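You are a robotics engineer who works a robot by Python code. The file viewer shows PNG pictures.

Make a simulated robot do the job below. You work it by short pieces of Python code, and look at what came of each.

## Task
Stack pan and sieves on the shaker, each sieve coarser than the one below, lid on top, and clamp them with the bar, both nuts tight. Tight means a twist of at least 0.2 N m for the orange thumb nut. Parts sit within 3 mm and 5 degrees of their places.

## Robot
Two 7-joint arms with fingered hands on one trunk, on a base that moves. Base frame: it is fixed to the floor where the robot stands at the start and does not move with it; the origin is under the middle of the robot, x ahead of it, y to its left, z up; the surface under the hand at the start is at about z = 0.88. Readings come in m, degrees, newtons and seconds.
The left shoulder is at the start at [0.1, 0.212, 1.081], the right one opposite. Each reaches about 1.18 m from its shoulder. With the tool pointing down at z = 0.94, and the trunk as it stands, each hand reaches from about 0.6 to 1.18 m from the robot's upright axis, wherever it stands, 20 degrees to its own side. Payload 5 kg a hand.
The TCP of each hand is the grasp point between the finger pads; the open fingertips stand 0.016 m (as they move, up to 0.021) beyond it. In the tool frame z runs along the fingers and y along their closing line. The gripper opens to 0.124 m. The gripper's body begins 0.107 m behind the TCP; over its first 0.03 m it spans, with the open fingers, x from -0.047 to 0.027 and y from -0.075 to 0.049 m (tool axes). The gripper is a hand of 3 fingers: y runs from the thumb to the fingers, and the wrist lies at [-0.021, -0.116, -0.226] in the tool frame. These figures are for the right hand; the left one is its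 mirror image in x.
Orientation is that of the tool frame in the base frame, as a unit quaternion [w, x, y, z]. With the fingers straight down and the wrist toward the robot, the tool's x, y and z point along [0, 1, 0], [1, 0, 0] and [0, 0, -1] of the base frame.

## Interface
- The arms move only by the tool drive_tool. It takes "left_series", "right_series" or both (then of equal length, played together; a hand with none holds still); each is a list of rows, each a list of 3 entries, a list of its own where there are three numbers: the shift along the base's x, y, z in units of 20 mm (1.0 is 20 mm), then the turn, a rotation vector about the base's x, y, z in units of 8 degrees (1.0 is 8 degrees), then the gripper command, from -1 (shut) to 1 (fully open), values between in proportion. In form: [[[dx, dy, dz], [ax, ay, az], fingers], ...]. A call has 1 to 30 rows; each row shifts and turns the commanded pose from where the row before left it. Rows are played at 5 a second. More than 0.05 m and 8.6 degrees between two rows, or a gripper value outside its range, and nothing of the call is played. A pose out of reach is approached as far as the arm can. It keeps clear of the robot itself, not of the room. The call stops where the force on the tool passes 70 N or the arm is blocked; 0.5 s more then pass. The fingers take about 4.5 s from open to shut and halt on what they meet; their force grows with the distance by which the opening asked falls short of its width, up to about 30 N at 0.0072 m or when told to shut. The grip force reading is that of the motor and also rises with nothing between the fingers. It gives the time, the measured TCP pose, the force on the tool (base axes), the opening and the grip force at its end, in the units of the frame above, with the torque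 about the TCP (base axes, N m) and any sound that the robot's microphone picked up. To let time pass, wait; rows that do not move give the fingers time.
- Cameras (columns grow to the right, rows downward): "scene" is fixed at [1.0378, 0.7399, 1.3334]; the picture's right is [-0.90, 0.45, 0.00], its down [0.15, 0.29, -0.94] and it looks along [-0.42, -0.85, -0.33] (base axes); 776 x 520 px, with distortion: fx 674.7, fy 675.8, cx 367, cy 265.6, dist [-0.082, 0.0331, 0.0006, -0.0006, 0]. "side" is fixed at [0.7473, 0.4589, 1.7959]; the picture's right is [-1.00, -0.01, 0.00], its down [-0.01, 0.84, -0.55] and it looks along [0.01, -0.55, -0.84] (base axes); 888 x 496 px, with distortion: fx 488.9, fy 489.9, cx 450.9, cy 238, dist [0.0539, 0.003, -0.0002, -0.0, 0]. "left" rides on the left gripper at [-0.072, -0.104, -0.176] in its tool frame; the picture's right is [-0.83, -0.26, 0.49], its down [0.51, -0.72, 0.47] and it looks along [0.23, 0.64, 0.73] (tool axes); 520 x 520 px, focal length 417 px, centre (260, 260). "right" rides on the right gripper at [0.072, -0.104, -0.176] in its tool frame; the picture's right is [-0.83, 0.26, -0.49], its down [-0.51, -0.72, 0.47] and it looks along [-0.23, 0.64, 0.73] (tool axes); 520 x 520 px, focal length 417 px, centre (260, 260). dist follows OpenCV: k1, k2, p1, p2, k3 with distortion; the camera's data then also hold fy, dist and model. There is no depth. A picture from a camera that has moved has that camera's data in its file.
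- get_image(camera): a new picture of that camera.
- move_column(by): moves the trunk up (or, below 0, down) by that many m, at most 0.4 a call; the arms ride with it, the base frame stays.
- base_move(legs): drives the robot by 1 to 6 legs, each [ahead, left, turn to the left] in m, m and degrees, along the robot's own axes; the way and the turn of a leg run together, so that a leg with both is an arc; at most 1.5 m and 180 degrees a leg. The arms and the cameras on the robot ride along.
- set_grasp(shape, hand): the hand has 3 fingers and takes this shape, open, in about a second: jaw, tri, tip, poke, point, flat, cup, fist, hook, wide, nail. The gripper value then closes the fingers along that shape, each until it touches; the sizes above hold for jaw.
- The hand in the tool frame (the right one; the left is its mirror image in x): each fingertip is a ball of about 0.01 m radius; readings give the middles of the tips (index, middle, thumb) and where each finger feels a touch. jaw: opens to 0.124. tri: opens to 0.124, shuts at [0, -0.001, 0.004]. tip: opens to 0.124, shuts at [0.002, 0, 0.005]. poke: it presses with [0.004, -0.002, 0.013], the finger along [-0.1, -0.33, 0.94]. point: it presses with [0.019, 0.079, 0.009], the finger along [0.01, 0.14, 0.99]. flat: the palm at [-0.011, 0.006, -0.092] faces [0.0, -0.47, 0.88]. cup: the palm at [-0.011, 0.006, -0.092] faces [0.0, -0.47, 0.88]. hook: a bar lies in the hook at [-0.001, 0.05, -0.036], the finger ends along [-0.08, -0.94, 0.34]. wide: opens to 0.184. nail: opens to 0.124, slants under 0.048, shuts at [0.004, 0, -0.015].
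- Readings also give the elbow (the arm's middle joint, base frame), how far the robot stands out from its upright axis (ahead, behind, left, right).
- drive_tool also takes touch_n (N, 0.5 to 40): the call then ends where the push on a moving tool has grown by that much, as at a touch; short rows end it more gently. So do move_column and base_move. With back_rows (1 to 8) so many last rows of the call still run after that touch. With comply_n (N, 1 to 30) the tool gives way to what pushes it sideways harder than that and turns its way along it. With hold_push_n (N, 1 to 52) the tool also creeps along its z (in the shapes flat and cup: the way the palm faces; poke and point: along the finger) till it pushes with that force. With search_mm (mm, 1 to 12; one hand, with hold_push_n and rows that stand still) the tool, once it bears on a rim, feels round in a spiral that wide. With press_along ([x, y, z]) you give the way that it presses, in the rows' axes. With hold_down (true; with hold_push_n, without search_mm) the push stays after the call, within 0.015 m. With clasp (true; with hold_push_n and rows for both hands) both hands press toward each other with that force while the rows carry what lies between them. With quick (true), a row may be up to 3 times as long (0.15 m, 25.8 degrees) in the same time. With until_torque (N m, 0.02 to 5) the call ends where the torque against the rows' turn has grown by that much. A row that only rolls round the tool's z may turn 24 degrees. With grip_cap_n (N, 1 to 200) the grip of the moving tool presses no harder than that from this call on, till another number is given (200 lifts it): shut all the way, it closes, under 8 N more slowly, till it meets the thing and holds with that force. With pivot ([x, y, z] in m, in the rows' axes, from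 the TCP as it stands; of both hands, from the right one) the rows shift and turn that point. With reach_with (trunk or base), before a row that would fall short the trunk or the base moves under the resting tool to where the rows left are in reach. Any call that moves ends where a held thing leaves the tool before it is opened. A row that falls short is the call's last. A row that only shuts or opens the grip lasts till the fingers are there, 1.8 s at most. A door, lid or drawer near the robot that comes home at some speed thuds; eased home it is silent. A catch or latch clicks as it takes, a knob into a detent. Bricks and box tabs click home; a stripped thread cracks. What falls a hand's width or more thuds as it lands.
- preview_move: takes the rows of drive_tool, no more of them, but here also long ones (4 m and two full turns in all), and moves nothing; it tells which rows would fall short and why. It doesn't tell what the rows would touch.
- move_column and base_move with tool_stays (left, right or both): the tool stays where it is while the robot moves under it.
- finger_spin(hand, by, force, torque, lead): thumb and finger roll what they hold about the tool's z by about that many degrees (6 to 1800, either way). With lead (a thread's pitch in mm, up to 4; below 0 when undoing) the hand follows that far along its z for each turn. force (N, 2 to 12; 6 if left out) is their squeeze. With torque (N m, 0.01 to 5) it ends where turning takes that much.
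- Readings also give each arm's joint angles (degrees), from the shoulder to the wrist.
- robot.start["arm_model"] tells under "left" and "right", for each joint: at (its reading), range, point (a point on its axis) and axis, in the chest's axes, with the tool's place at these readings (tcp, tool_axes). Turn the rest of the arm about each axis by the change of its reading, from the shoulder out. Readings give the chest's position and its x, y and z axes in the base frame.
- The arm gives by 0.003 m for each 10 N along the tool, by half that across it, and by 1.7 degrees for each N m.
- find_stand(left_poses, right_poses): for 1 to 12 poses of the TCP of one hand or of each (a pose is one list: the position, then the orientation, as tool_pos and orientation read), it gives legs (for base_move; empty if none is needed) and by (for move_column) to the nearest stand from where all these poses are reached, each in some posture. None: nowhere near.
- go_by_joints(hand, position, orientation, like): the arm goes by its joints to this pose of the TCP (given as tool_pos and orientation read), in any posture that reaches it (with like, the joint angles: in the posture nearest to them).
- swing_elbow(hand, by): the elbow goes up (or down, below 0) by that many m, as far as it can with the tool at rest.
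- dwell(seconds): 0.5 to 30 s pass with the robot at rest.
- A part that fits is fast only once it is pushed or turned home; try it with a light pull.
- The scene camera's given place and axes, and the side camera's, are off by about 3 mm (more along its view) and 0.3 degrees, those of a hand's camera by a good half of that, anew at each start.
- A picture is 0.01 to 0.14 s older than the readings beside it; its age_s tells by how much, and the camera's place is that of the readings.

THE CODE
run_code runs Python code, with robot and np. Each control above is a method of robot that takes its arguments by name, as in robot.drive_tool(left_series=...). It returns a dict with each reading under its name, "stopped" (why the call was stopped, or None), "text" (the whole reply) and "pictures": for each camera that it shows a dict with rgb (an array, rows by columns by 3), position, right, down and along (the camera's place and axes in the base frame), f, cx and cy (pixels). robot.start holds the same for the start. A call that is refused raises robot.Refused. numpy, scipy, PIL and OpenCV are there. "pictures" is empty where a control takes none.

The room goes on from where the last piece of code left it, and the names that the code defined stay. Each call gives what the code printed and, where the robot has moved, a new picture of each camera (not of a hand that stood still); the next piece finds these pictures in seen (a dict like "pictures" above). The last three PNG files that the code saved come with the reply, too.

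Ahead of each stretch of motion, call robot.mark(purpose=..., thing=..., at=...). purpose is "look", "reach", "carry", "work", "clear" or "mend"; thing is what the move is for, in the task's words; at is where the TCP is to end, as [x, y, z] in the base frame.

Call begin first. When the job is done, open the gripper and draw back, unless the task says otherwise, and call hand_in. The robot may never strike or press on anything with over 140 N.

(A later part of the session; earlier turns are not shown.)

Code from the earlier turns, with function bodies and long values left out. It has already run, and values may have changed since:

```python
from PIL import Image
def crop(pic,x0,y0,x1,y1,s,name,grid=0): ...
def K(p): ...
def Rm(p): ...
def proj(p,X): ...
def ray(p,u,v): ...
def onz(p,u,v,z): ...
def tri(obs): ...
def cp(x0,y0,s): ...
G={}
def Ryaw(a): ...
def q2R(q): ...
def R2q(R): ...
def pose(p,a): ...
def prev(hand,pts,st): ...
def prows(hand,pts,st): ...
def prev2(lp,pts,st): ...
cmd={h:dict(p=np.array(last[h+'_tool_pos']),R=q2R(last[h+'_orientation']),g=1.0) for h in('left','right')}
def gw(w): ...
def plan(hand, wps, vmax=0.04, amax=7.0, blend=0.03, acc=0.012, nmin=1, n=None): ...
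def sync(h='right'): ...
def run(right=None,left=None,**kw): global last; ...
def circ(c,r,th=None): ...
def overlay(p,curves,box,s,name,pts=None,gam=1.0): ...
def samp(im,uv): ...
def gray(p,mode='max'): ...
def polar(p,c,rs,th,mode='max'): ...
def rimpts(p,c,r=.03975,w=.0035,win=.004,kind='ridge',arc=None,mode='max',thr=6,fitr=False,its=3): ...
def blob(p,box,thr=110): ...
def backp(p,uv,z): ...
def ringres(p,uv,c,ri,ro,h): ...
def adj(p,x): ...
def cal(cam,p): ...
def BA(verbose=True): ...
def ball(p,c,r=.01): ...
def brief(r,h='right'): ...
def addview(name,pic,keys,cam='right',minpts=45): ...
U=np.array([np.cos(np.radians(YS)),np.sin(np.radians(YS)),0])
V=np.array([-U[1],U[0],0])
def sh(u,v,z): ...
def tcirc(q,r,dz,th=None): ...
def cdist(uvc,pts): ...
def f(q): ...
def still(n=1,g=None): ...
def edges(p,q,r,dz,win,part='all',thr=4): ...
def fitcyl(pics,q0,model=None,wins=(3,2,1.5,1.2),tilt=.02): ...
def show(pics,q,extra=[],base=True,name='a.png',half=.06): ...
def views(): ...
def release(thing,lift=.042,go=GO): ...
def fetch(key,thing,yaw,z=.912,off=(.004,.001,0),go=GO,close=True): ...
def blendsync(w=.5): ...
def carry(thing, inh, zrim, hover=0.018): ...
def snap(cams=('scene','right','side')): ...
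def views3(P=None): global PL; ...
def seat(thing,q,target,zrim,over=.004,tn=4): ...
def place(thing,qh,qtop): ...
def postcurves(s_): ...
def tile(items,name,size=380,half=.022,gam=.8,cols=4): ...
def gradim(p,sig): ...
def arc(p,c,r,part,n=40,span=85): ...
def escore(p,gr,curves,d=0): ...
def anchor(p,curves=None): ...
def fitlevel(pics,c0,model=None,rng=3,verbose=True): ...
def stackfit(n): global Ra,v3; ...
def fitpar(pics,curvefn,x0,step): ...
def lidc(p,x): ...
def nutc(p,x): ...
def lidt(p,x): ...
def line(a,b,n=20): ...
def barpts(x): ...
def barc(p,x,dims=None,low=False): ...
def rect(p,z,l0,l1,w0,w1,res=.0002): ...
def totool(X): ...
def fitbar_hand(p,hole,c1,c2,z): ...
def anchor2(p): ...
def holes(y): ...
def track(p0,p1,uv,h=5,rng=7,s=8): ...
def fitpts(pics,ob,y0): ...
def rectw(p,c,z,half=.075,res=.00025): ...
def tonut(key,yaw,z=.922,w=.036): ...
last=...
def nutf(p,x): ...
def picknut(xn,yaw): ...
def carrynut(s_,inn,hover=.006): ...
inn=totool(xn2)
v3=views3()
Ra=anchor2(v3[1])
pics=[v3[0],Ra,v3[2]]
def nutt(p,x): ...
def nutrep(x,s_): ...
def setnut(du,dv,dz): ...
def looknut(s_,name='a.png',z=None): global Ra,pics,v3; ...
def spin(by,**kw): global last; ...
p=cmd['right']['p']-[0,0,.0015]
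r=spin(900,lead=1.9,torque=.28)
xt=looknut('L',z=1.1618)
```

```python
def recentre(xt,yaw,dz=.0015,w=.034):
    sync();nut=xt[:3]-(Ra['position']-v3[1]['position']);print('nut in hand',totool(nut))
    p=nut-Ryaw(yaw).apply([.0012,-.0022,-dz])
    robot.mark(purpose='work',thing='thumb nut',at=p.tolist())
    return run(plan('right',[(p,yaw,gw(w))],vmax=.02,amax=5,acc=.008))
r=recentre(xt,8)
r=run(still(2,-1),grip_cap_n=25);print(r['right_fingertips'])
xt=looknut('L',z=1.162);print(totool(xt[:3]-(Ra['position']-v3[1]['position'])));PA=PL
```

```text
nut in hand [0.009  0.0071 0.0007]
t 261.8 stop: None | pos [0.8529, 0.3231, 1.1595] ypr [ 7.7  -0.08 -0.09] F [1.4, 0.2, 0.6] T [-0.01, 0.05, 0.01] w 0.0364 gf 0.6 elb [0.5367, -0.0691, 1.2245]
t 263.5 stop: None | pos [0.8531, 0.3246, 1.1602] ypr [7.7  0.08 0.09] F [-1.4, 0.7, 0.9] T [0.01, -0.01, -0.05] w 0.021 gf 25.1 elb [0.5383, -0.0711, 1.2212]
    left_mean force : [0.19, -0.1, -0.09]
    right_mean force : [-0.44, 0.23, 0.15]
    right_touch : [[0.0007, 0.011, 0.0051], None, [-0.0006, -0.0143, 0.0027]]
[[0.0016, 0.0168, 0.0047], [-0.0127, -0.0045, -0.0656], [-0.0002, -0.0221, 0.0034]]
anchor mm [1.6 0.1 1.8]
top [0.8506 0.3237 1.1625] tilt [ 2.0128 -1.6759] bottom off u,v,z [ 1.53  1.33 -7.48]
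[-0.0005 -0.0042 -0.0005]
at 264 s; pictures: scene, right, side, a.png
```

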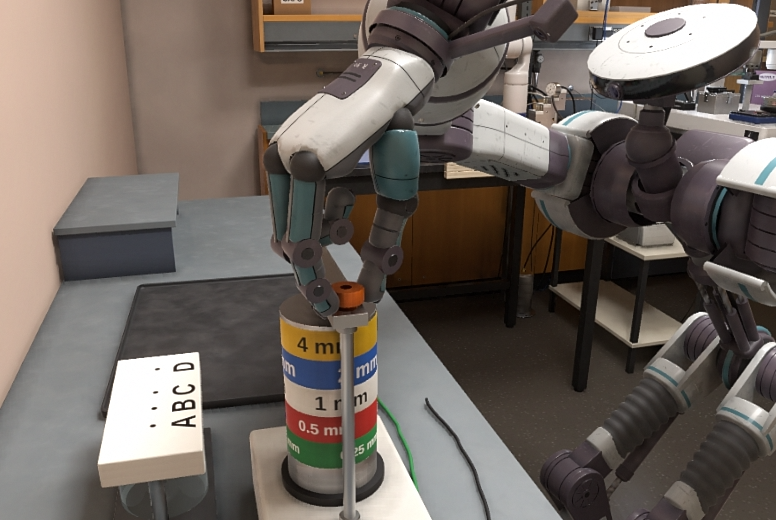

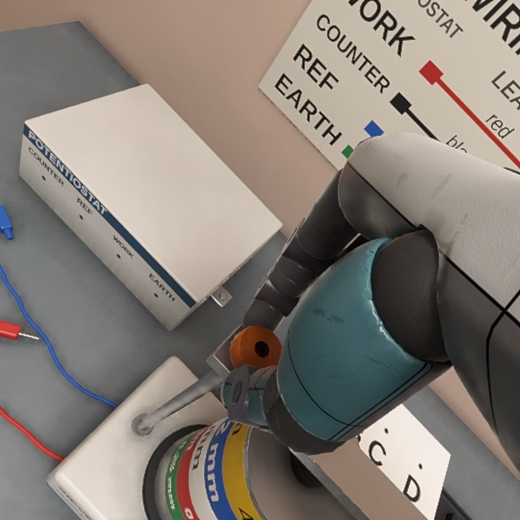

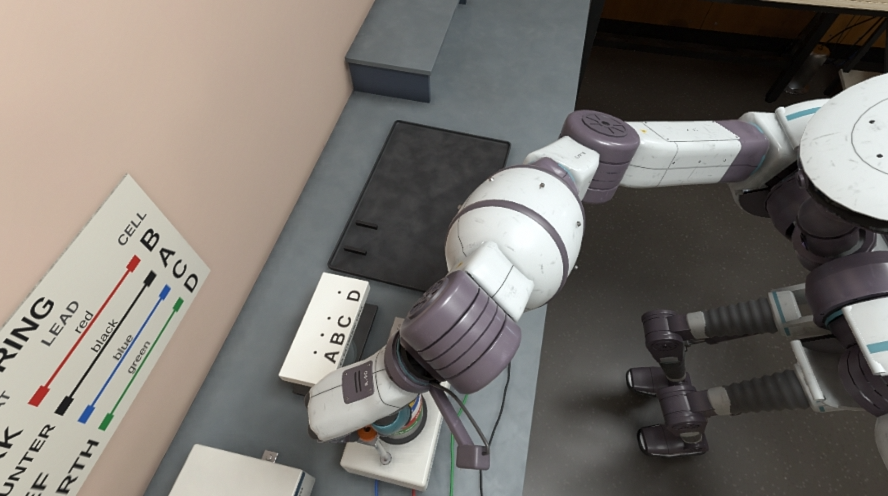

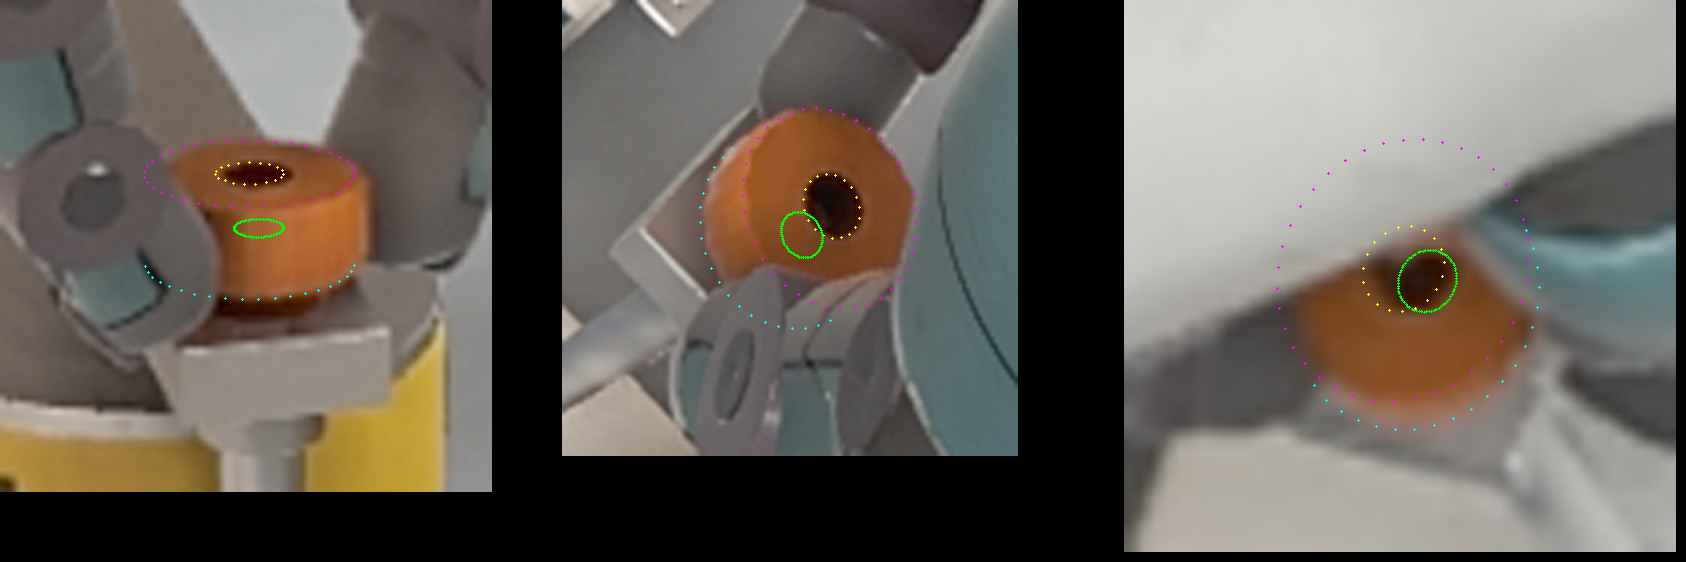

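```python
def twist(deg,step=1.5,tq=.27):
    n=int(round(deg/step));pv=q2R(last['right_orientation']).apply([.0005,-.0017,0])
    robot.mark(purpose='work',thing='thumb nut',at=list(last['right_tool_pos']))
    r=run([[[0,0,0],[0,0,-step/8],-1]]*n,until_torque=tq,pivot=pv.tolist());sync();print(r['right_fingertips']);return r
r=twist(36)
v3=views3();PB=PL
Image.fromarray(np.hstack([overlay(cal('right',P['right']),[],(205,285,320,420),6,None,gam=.6) for P in(PA,PB)])).save('a.png')
```

```text
t 270.2 stop: stopped in row 19 (right hand): the torque grew by the amount asked; the commanded pose is now the measured one | pos [0.8533, 0.3246, 1.1603] ypr [-17.25   0.02   0.16] F [1.7, 3.8, 0.0] T [0.03, 0.01, 0.31] w 0.0207 gf 24.6 elb [0.4988, -0.015, 1.2579]
    right_touch : [[0.0, 0.0106, 0.0042], None, [0.0023, -0.0144, 0.0027]]
    stopped in row 19 (right hand) : the torque grew by the amount asked; the commanded pose is now the measured one
[[0.0017, 0.0169, 0.0041], [-0.0119, -0.0029, -0.0714], [0.0023, -0.0204, 0.003]]
at 270 s; pictures: scene, right, side, a.png
```

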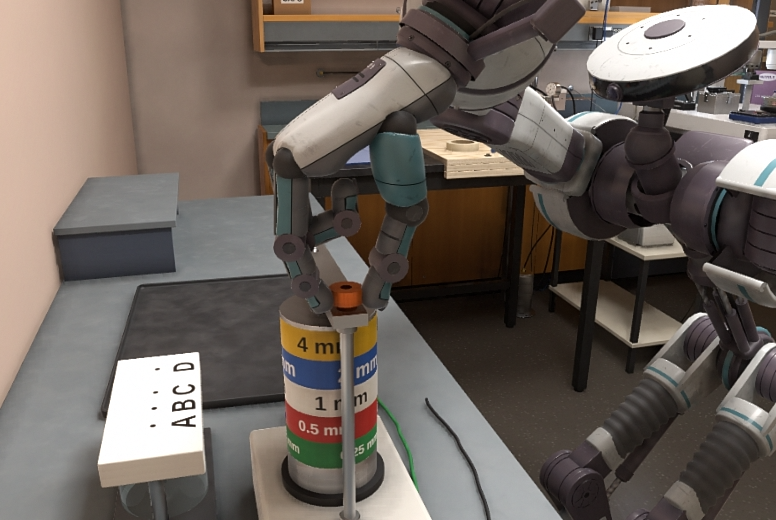

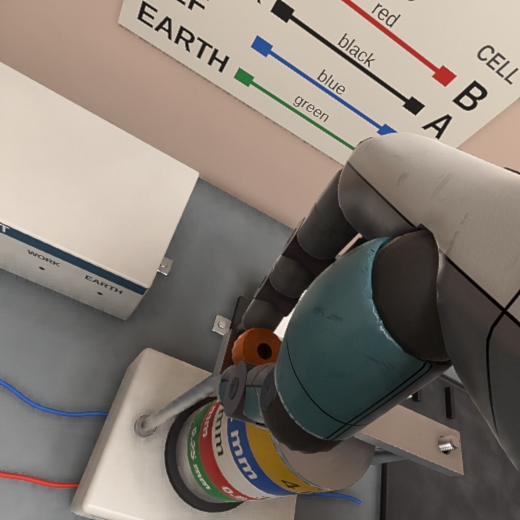

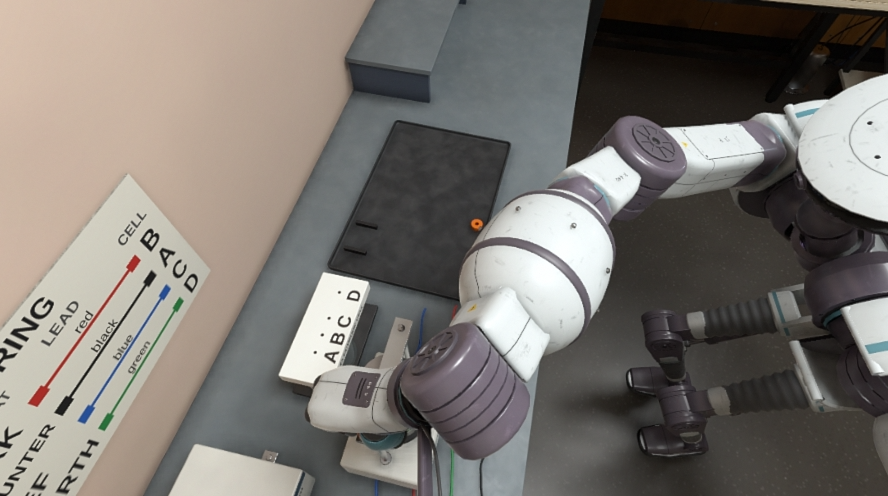

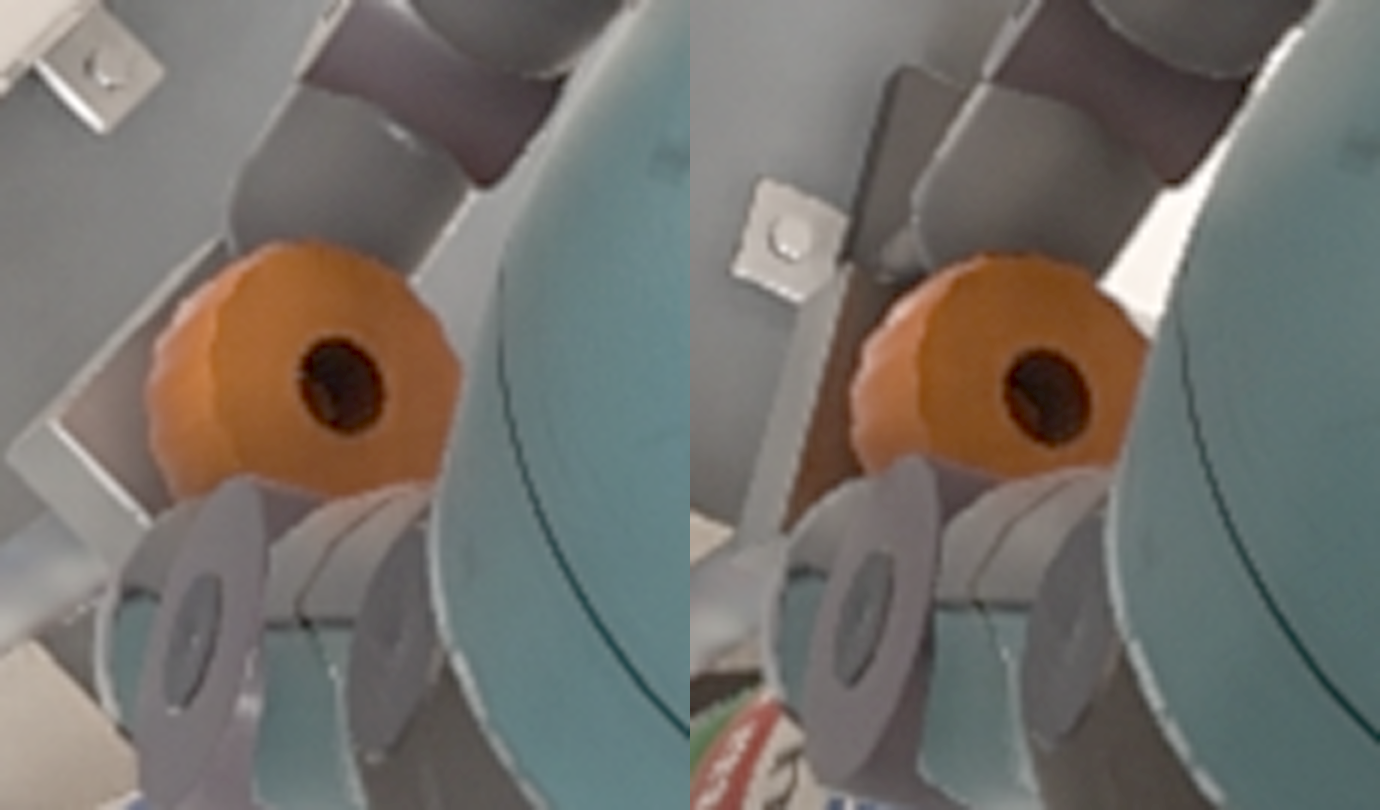

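```python
r=release('thumb nut',lift=.032,go=gw(.036))
if not r['stopped']: r=tonut('nut2',62)
v3=views3();P24=PL
x=fitpar([v3[1]],lambda p,x:nutf(p,np.r_[x,.9022]),G['nut2'][:2],[.001]*2);xn=np.r_[x,.9022];print(xn,totool(xn),last['right_fingertips'])
overlay(v3[1],nutf(v3[1],xn),(140,250,340,460),4,'a.png',gam=.6)
```

```text
t 272.5 stop: None | pos [0.8533, 0.3233, 1.1905] ypr [-17.82   0.03   0.16] F [0.9, -0.5, -0.1] T [-0.02, 0.01, -0.02] w 0.0393 gf 0.0 elb [0.4842, 0.007, 1.2731]
20
t 276.9 stop: None | pos [0.6969, -0.1657, 0.9219] ypr [61.29  0.17  0.19] F [0.2, -0.5, 0.6] T [0.01, 0.02, 0.01] w 0.0395 gf 0.0 elb [0.3734, -0.6064, 1.0622]
[ 0.695  -0.1662  0.9022] [ 0.0014 -0.0013  0.0197] [[0.0008, 0.0279, 0.0053], [-0.0122, -0.0049, -0.0569], [0.0002, -0.0284, 0.0034]]
at 277 s; pictures: scene, right, side, a.png
```

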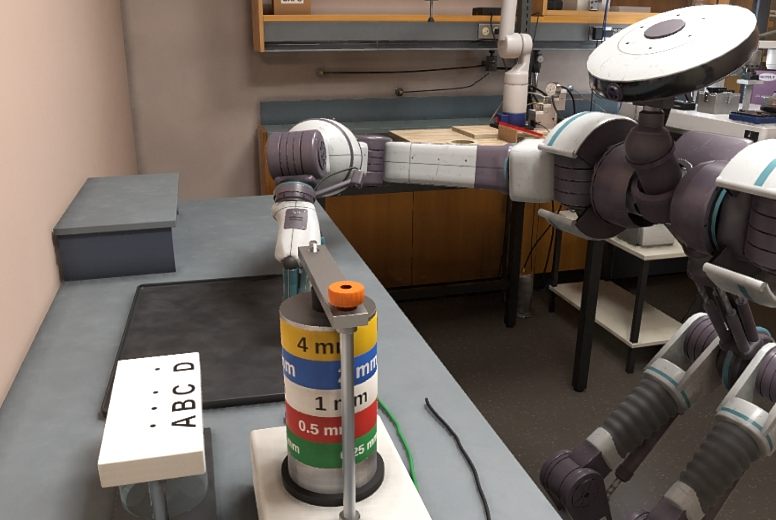

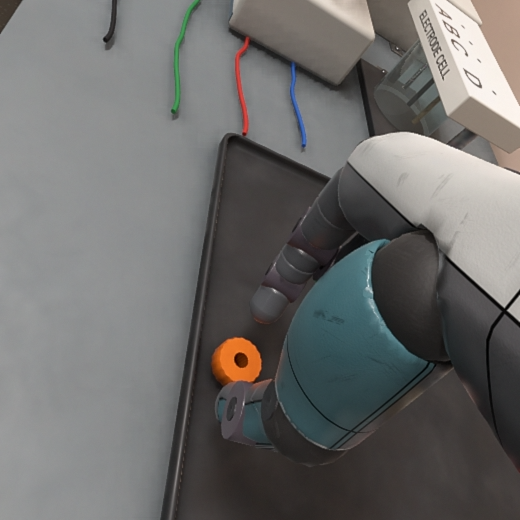

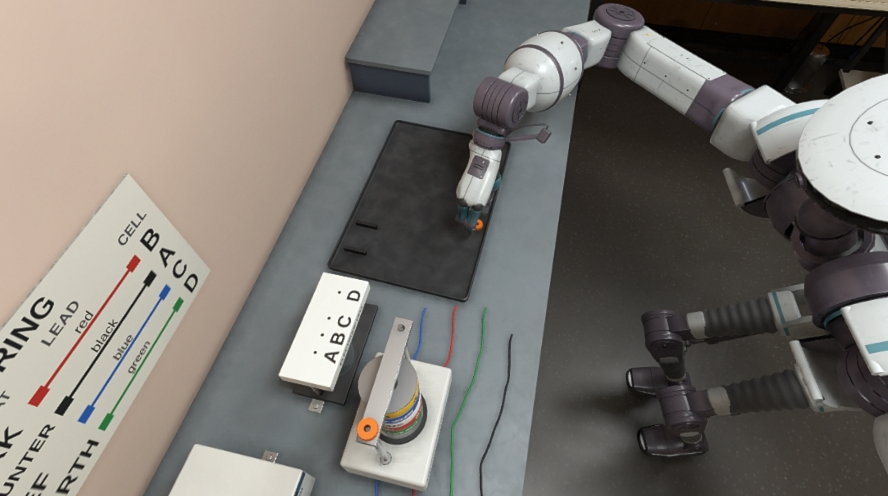

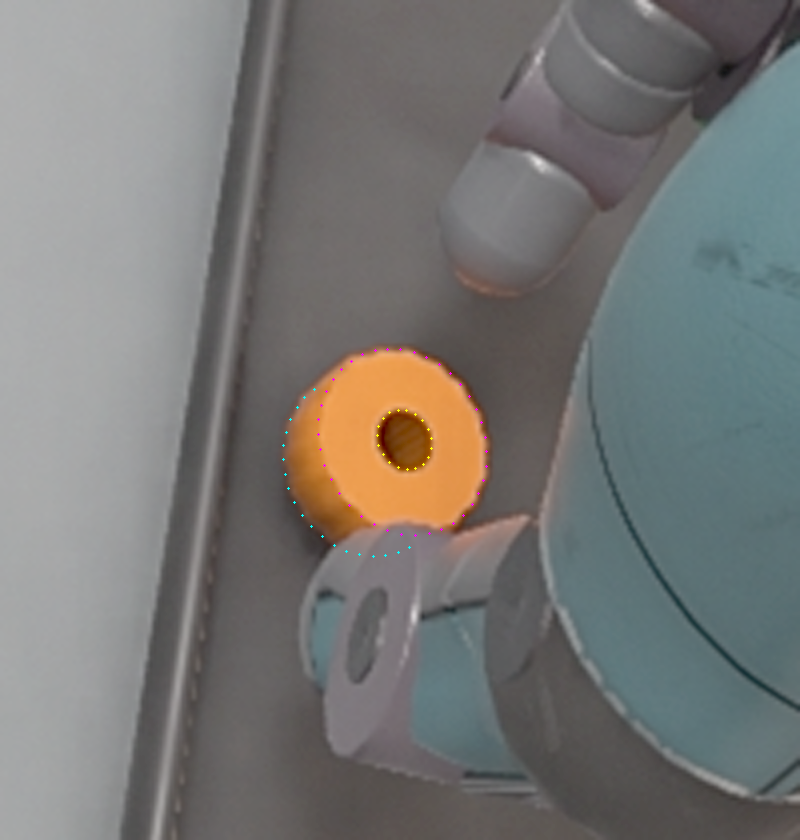

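```python
r=picknut(xn,61.3)
v3=views3();P25=PL
x=fitpar([v3[1]],lambda p,x:nutf(p,np.r_[x,.9022]),xn[:2],[.001]*2);xn2=np.r_[x,.9022];inn=totool(xn2);print(xn2,inn)
if .019<last['right_gripper_width']<.025 and last['right_finger_force']>6 and abs(inn[0]-.001)<.002:
    cmd['right']['R']=q2R(last['right_orientation'])
    r=carrynut('R',inn+[.001,0,0])
    v3=views3();P26=PL
    nL=np.r_[G['postL_top'][:2],1.1621]
    def anchor2(p): return anchor(p,nutf(p,nL)+[arc(p,G['ring']-[0,0,.0033],.048,'near',20),arc(p,G['postL_base'],.008,'near',10)])
    Ra=anchor2(v3[1]);pics=[v3[0],Ra,v3[2]]
    x0=q2R(last['right_orientation']).apply(inn)+last['right_tool_pos']+Ra['position']-v3[1]['position']
    xt=fitpar(pics,nutt,np.r_[x0,0,0],[.001]*3+[.03]*2);nutrep(np.r_[x0,0,0],'R');d=nutrep(xt,'R')
    xl0=fitpar(pics,lambda p,x:nutf(p,x),xt[:3],[.001]*3);nutrep(np.r_[xl0,0,0],'R')
    tile([(p,xt[:3]-[0,0,.01],nutt(p,xt)+[circ(G['postR_top'],.003)]) for p in pics]+[(p,nL-[0,0,.01],nutf(p,nL)) for p in pics],'a.png',size=500,half=.03,cols=3,gam=.7)
```

```text
t 279.1 stop: stopped in row 8 (right hand): the force on the tool changed by as much as was asked; the commanded pose now lies on the row's line, as far along as the tool got | pos [0.6978, -0.1645, 0.9017] ypr [61.29  0.17  0.19] F [0.4, 0.1, 0.4] T [-0.01, 0.0, -0.02] w 0.0335 gf 13.8 elb [0.3755, -0.6057, 1.0534]
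    right_touch : [[0.0022, 0.013, 0.003], None, [-0.0006, -0.012, 0.002]]
    stopped in row 8 (right hand) : the force on the tool changed by as much as was asked; the commanded pose now lies on the row's line, as far along as the tool got
t 280.0 stop: None | pos [0.697, -0.1652, 0.9015] ypr [61.29  0.06  0.22] F [-0.1, -0.3, 2.4] T [0.02, 0.01, 0.0] w 0.0243 gf 7.9 elb [0.3739, -0.6041, 1.0534]
    left_mean force : [-0.07, 0.16, -0.05]
    right_mean force : [-0.03, -0.09, 0.55]
    right_touch : [[0.0019, 0.0116, 0.005], None, [-0.0007, -0.0129, 0.0035]]
[[0.0021, 0.0202, 0.0054], [-0.0118, -0.0036, -0.0697], [-0.0003, -0.0212, 0.0035]]
[ 0.6971 -0.1654  0.9022] [-0.0002 -0.0002 -0.0007]
20 every row is in reach
right fingertips at the last pose, as now bent (base frame): [[0.84, 0.186, 1.172], [0.814, 0.177, 1.247], [0.8, 0.192, 1.174]]
t 284.5 stop: None | pos [0.8212, 0.1882, 1.1768] ypr [-11.86   0.     0.  ] F [0.6, -1.5, -0.2] T [-0.02, -0.03, 0.02] w 0.0244 gf 8.3 elb [0.5383, -0.2019, 1.2774]
    right_touch : [[0.0009, 0.0135, 0.0043], None, [0.0004, -0.0116, 0.0032]]
anchor mm [-0.3 -1.4  1. ]
top [0.8207 0.1867 1.1785] tilt [0. 0.] bottom off u,v,z [1.03 0.24 8.46]
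top [0.8192 0.1875 1.1773] tilt [6.2409 1.8503] bottom off u,v,z [-1.48  2.14  7.44]
top [0.8194 0.1872 1.1762] tilt [0. 0.] bottom off u,v,z [-0.38  0.41  6.21]
at 284 s; pictures: scene, right, side, a.png
```

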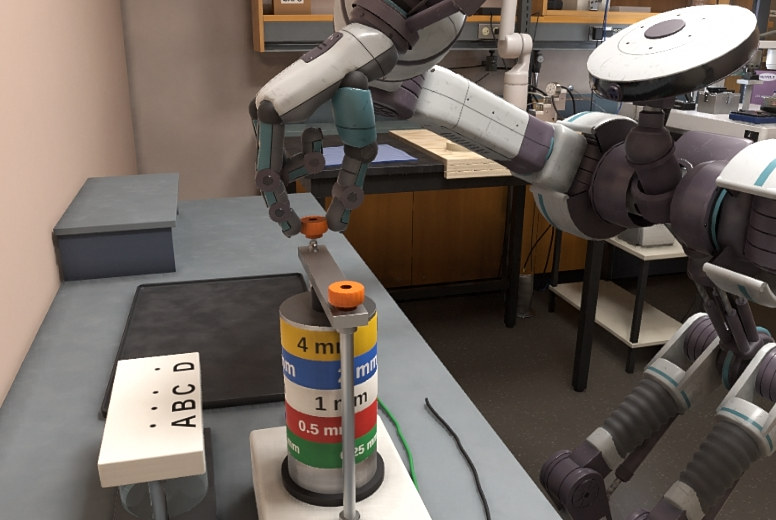

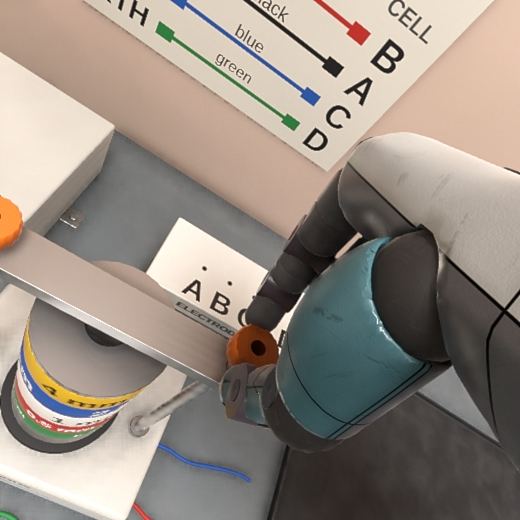

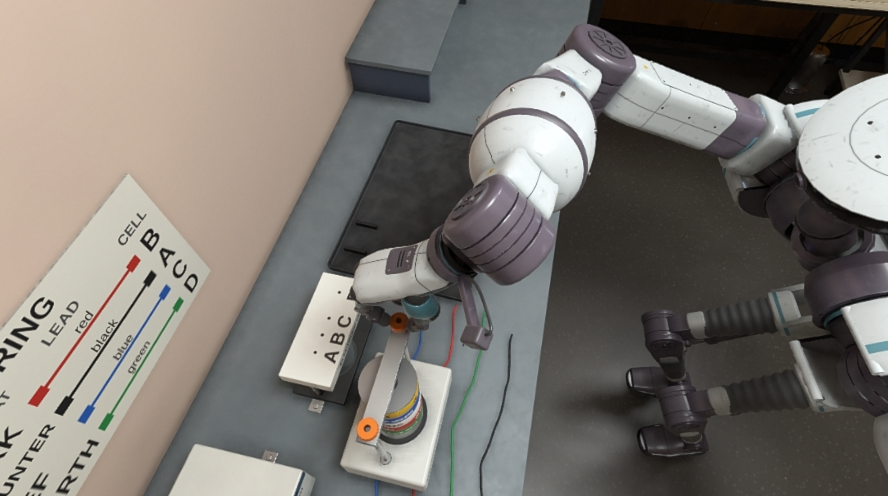

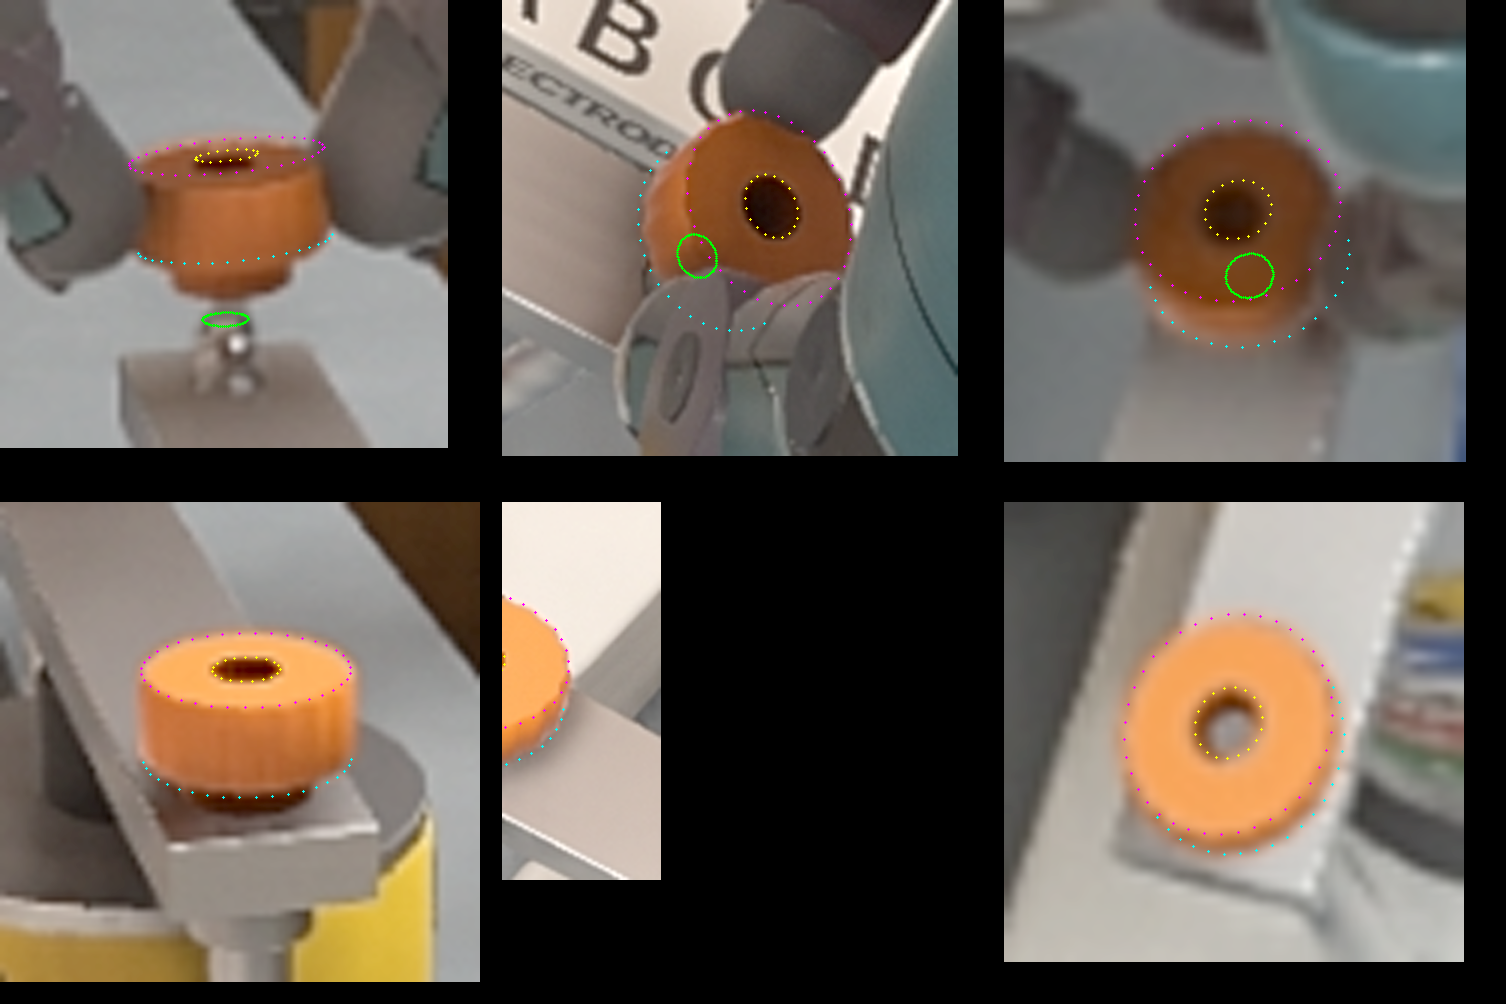

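```python
inn=totool(xl0-(Ra['position']-v3[1]['position']));print(inn)
r=setnut(-.0007,.0004,.0055)
xt=looknut('R')
```

```text
[ 0.     -0.0016  0.0016]
t 286.4 stop: stopped in row 7 (right hand): the force on the tool changed by as much as was asked; the commanded pose now lies on the row's line, as far along as the tool got | pos [0.8214, 0.1875, 1.1681] ypr [-11.77   0.     0.  ] F [-0.5, -0.6, -2.4] T [-0.03, -0.02, -0.05] w 0.0246 gf 8.2 elb [0.541, -0.2027, 1.2687]
    right_touch : [[0.0008, 0.0132, 0.0055], None, [0.0005, -0.0124, 0.0029]]
    stopped in row 7 (right hand) : the force on the tool changed by as much as was asked; the commanded pose now lies on the row's line, as far along as the tool got
down 0.008700000000000152
anchor mm [ 0. -2.  0.]
top [0.8198 0.1861 1.1674] tilt [ 2.6307 -0.0185] bottom off u,v,z [ 0.13  0.14 -2.56]
at 286 s; pictures: scene, right, side, a.png
```

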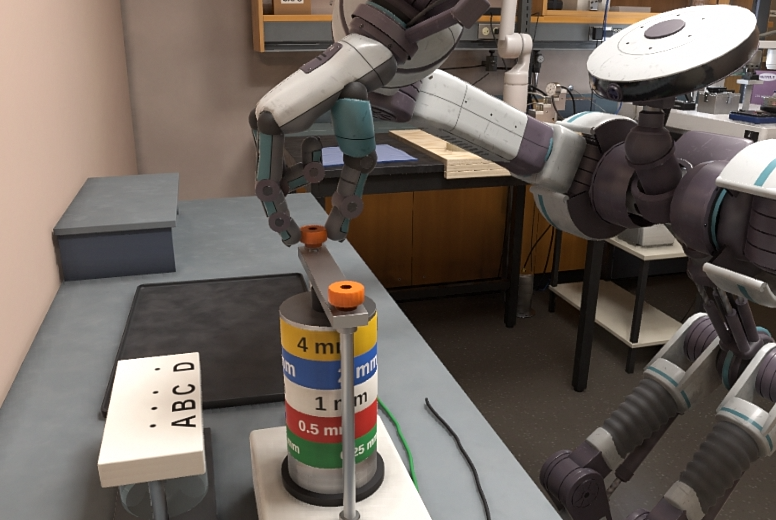

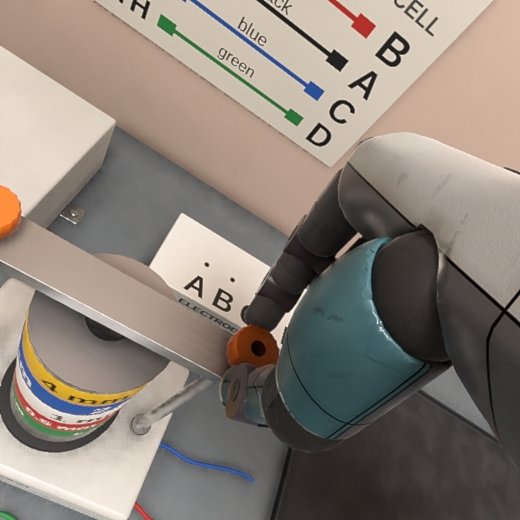

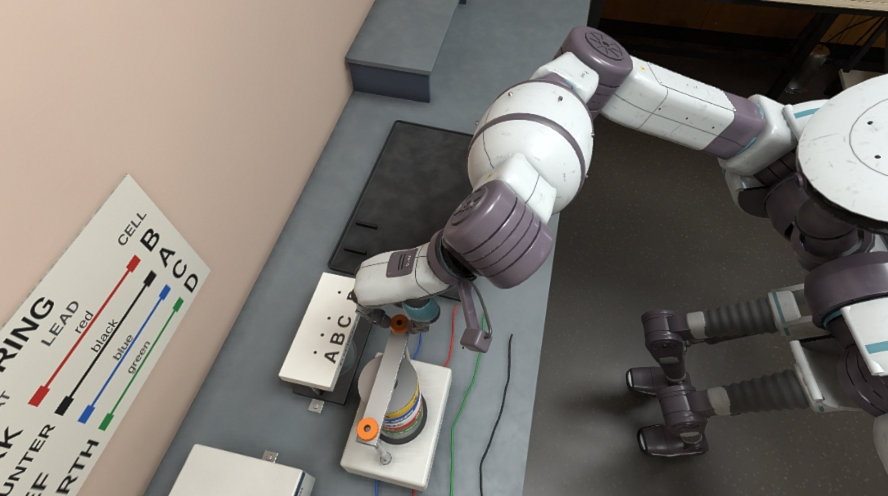

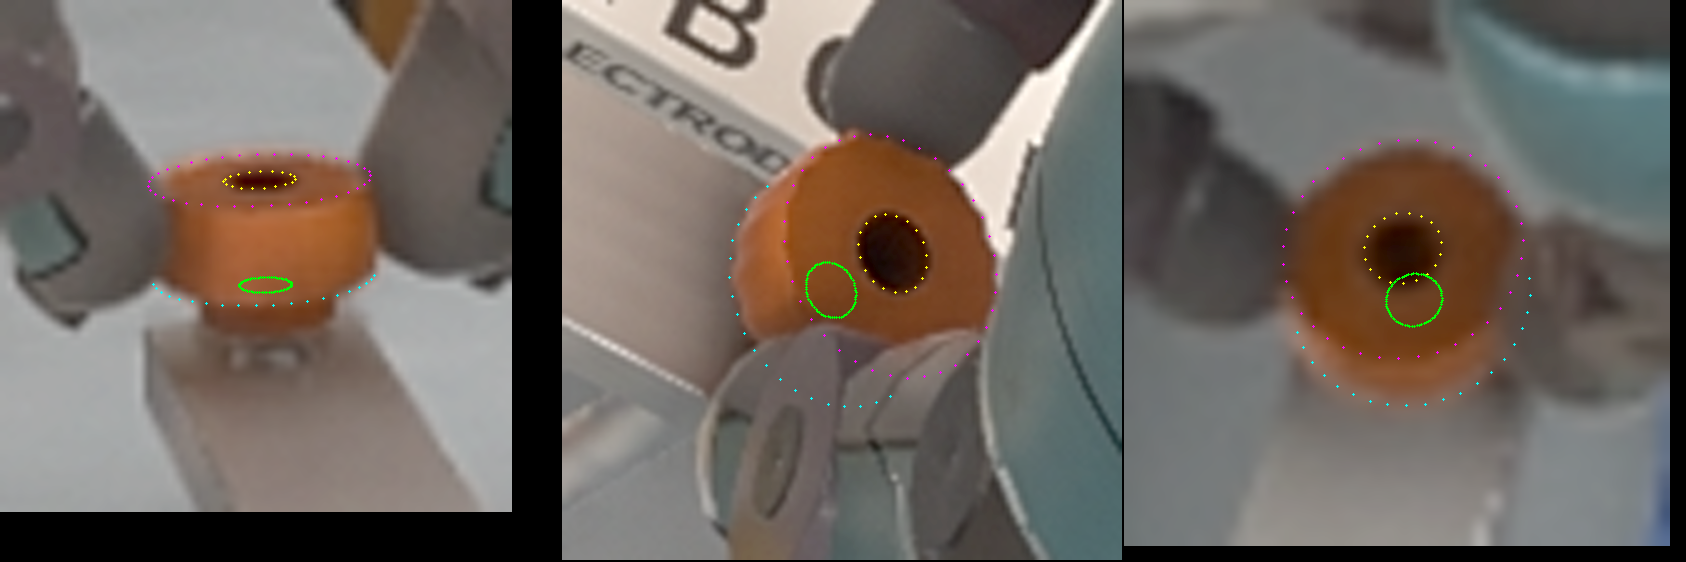

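```python
r=spin(1150,lead=1.9,torque=.06)
xt=looknut('R',z=1.1625)
```

```text
t 334.1 stop: the twist at the wrist rose to the torque asked for | pos [0.8214, 0.1878, 1.1628] ypr [-11.77   0.     0.  ] F [-0.2, -0.1, 0.1] T [0.02, -0.02, -0.02] w 0.0365 gf 0.0 elb [0.5435, -0.2056, 1.2701]
    fingers rolled : 991.0
    strokes : 24
[[0.0016, 0.0251, 0.005], [-0.0119, -0.003, -0.0621], [0.0007, -0.0259, 0.0026]]
anchor mm [ 1.2 -1.2  0.6]
top [0.82   0.186  1.1623] tilt [3.619  0.3045] bottom off u,v,z [ 0.17  0.33 -7.69]
at 334 s; pictures: scene, right, side, a.png
```

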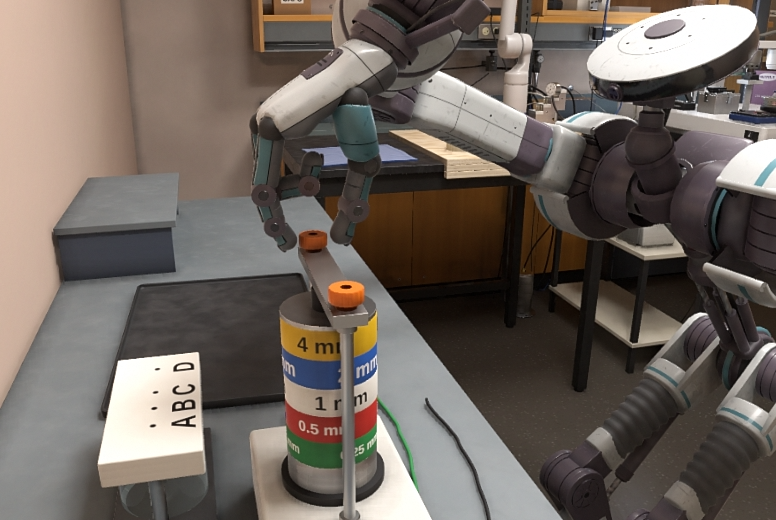

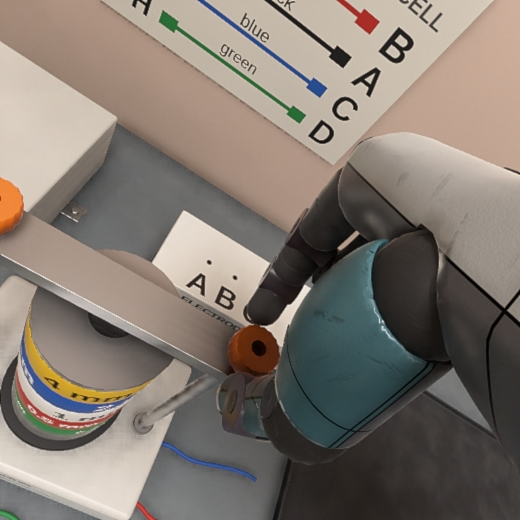

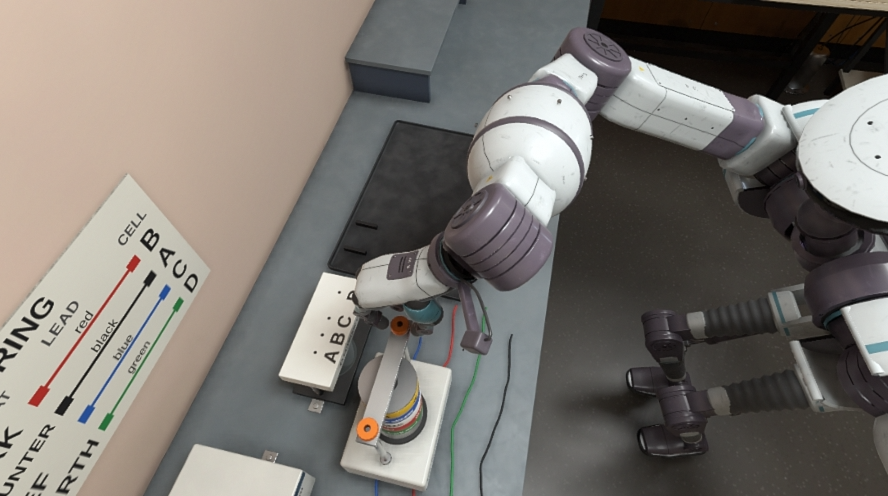

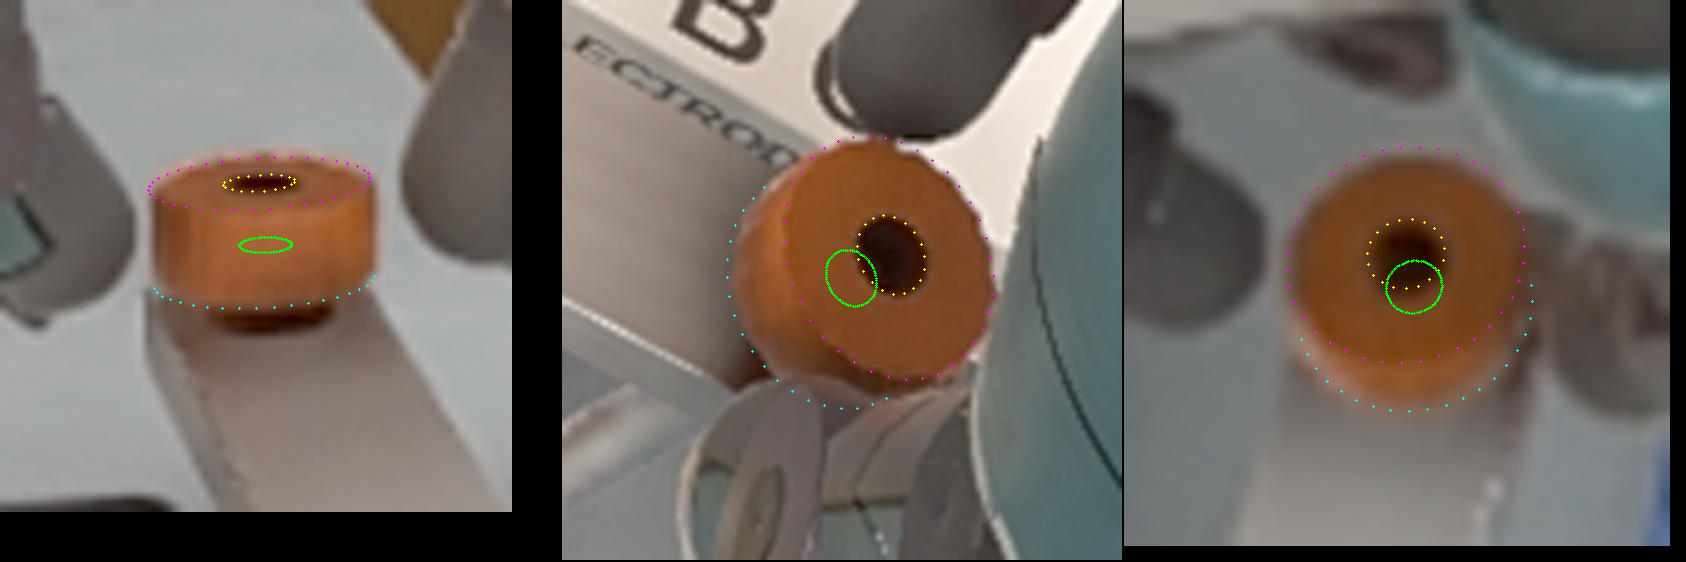

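```python
r=recentre(xt,12,dz=.001,w=.033)
r=run(still(2,-1),grip_cap_n=25);print(r['right_fingertips'])
if r['right_finger_force']>20 and np.linalg.norm(r['right_mean force'])<5:
    r=twist(45)
```

```text
nut in hand [-0.0011 -0.0024  0.0011]
t 335.9 stop: None | pos [0.82, 0.1869, 1.1613] ypr [11.45 -0.04 -0.41] F [-0.1, 0.2, 0.7] T [0.02, 0.01, 0.01] w 0.034 gf 0.1 elb [0.5483, -0.2424, 1.245]
t 337.6 stop: None | pos [0.8205, 0.1867, 1.1612] ypr [11.45 -0.2  -0.43] F [2.4, -0.7, -0.7] T [0.01, -0.08, -0.05] w 0.016 gf 25.0 elb [0.5483, -0.2424, 1.245]
    left_mean force : [0.02, 0.01, 0.07]
    right_mean force : [0.88, -0.11, -0.02]
    right_touch : [[0.0018, 0.0133, 0.0062], None, [0.0001, -0.012, 0.002]]
[[0.0017, 0.0189, 0.0057], [-0.0136, -0.0055, -0.0659], [0.0, -0.0197, 0.0032]]
t 342.0 stop: stopped in row 12 (right hand): the torque grew by the amount asked; the commanded pose is now the measured one | pos [0.8218, 0.1872, 1.1622] ypr [-4.46 -0.16  0.17] F [0.5, 0.4, 0.0] T [0.0, -0.03, 0.26] w 0.0169 gf 25.5 elb [0.5489, -0.22, 1.2594]
    right_touch : [[0.0003, 0.0121, 0.0056], None, [-0.0002, -0.0131, 0.0027]]
    stopped in row 12 (right hand) : the torque grew by the amount asked; the commanded pose is now the measured one
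[[0.0035, 0.0179, 0.0051], [-0.0128, -0.0029, -0.0711], [-0.0018, -0.0197, 0.0029]]
at 342 s; pictures: scene, right, side
```

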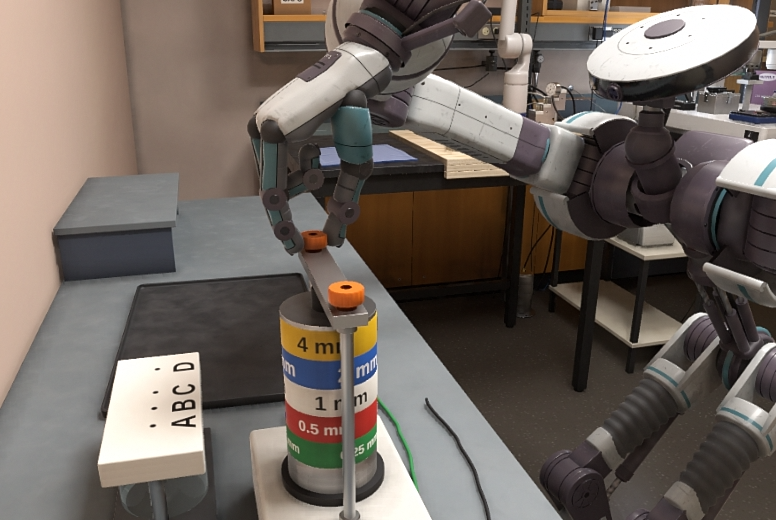

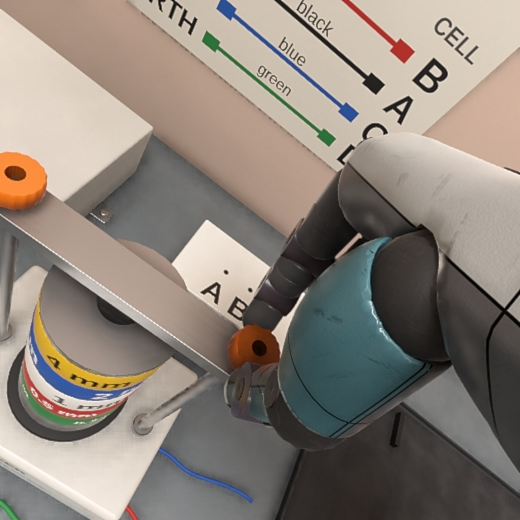

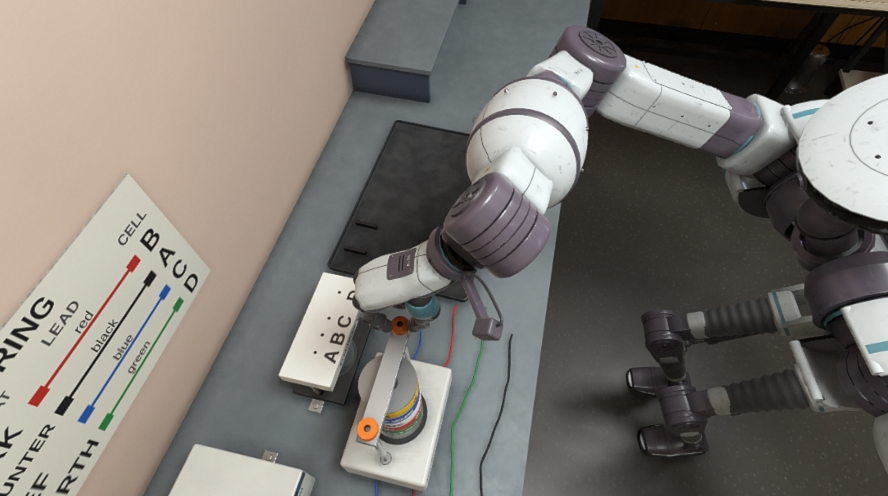

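```python
r=twist(3,tq=.08)
```

```text
t 342.7 stop: None | pos [0.8217, 0.1874, 1.1621] ypr [-7.06 -0.31  0.18] F [1.0, -0.9, 0.7] T [0.0, -0.04, 0.28] w 0.0172 gf 25.1 elb [0.5445, -0.2149, 1.2618]
    right_touch : [[0.0013, 0.0124, 0.0049], None, [0.0, -0.0125, 0.0026]]
[[0.0035, 0.0179, 0.0051], [-0.0128, -0.0029, -0.0711], [-0.0018, -0.0197, 0.0029]]
at 343 s; pictures: scene, side
```

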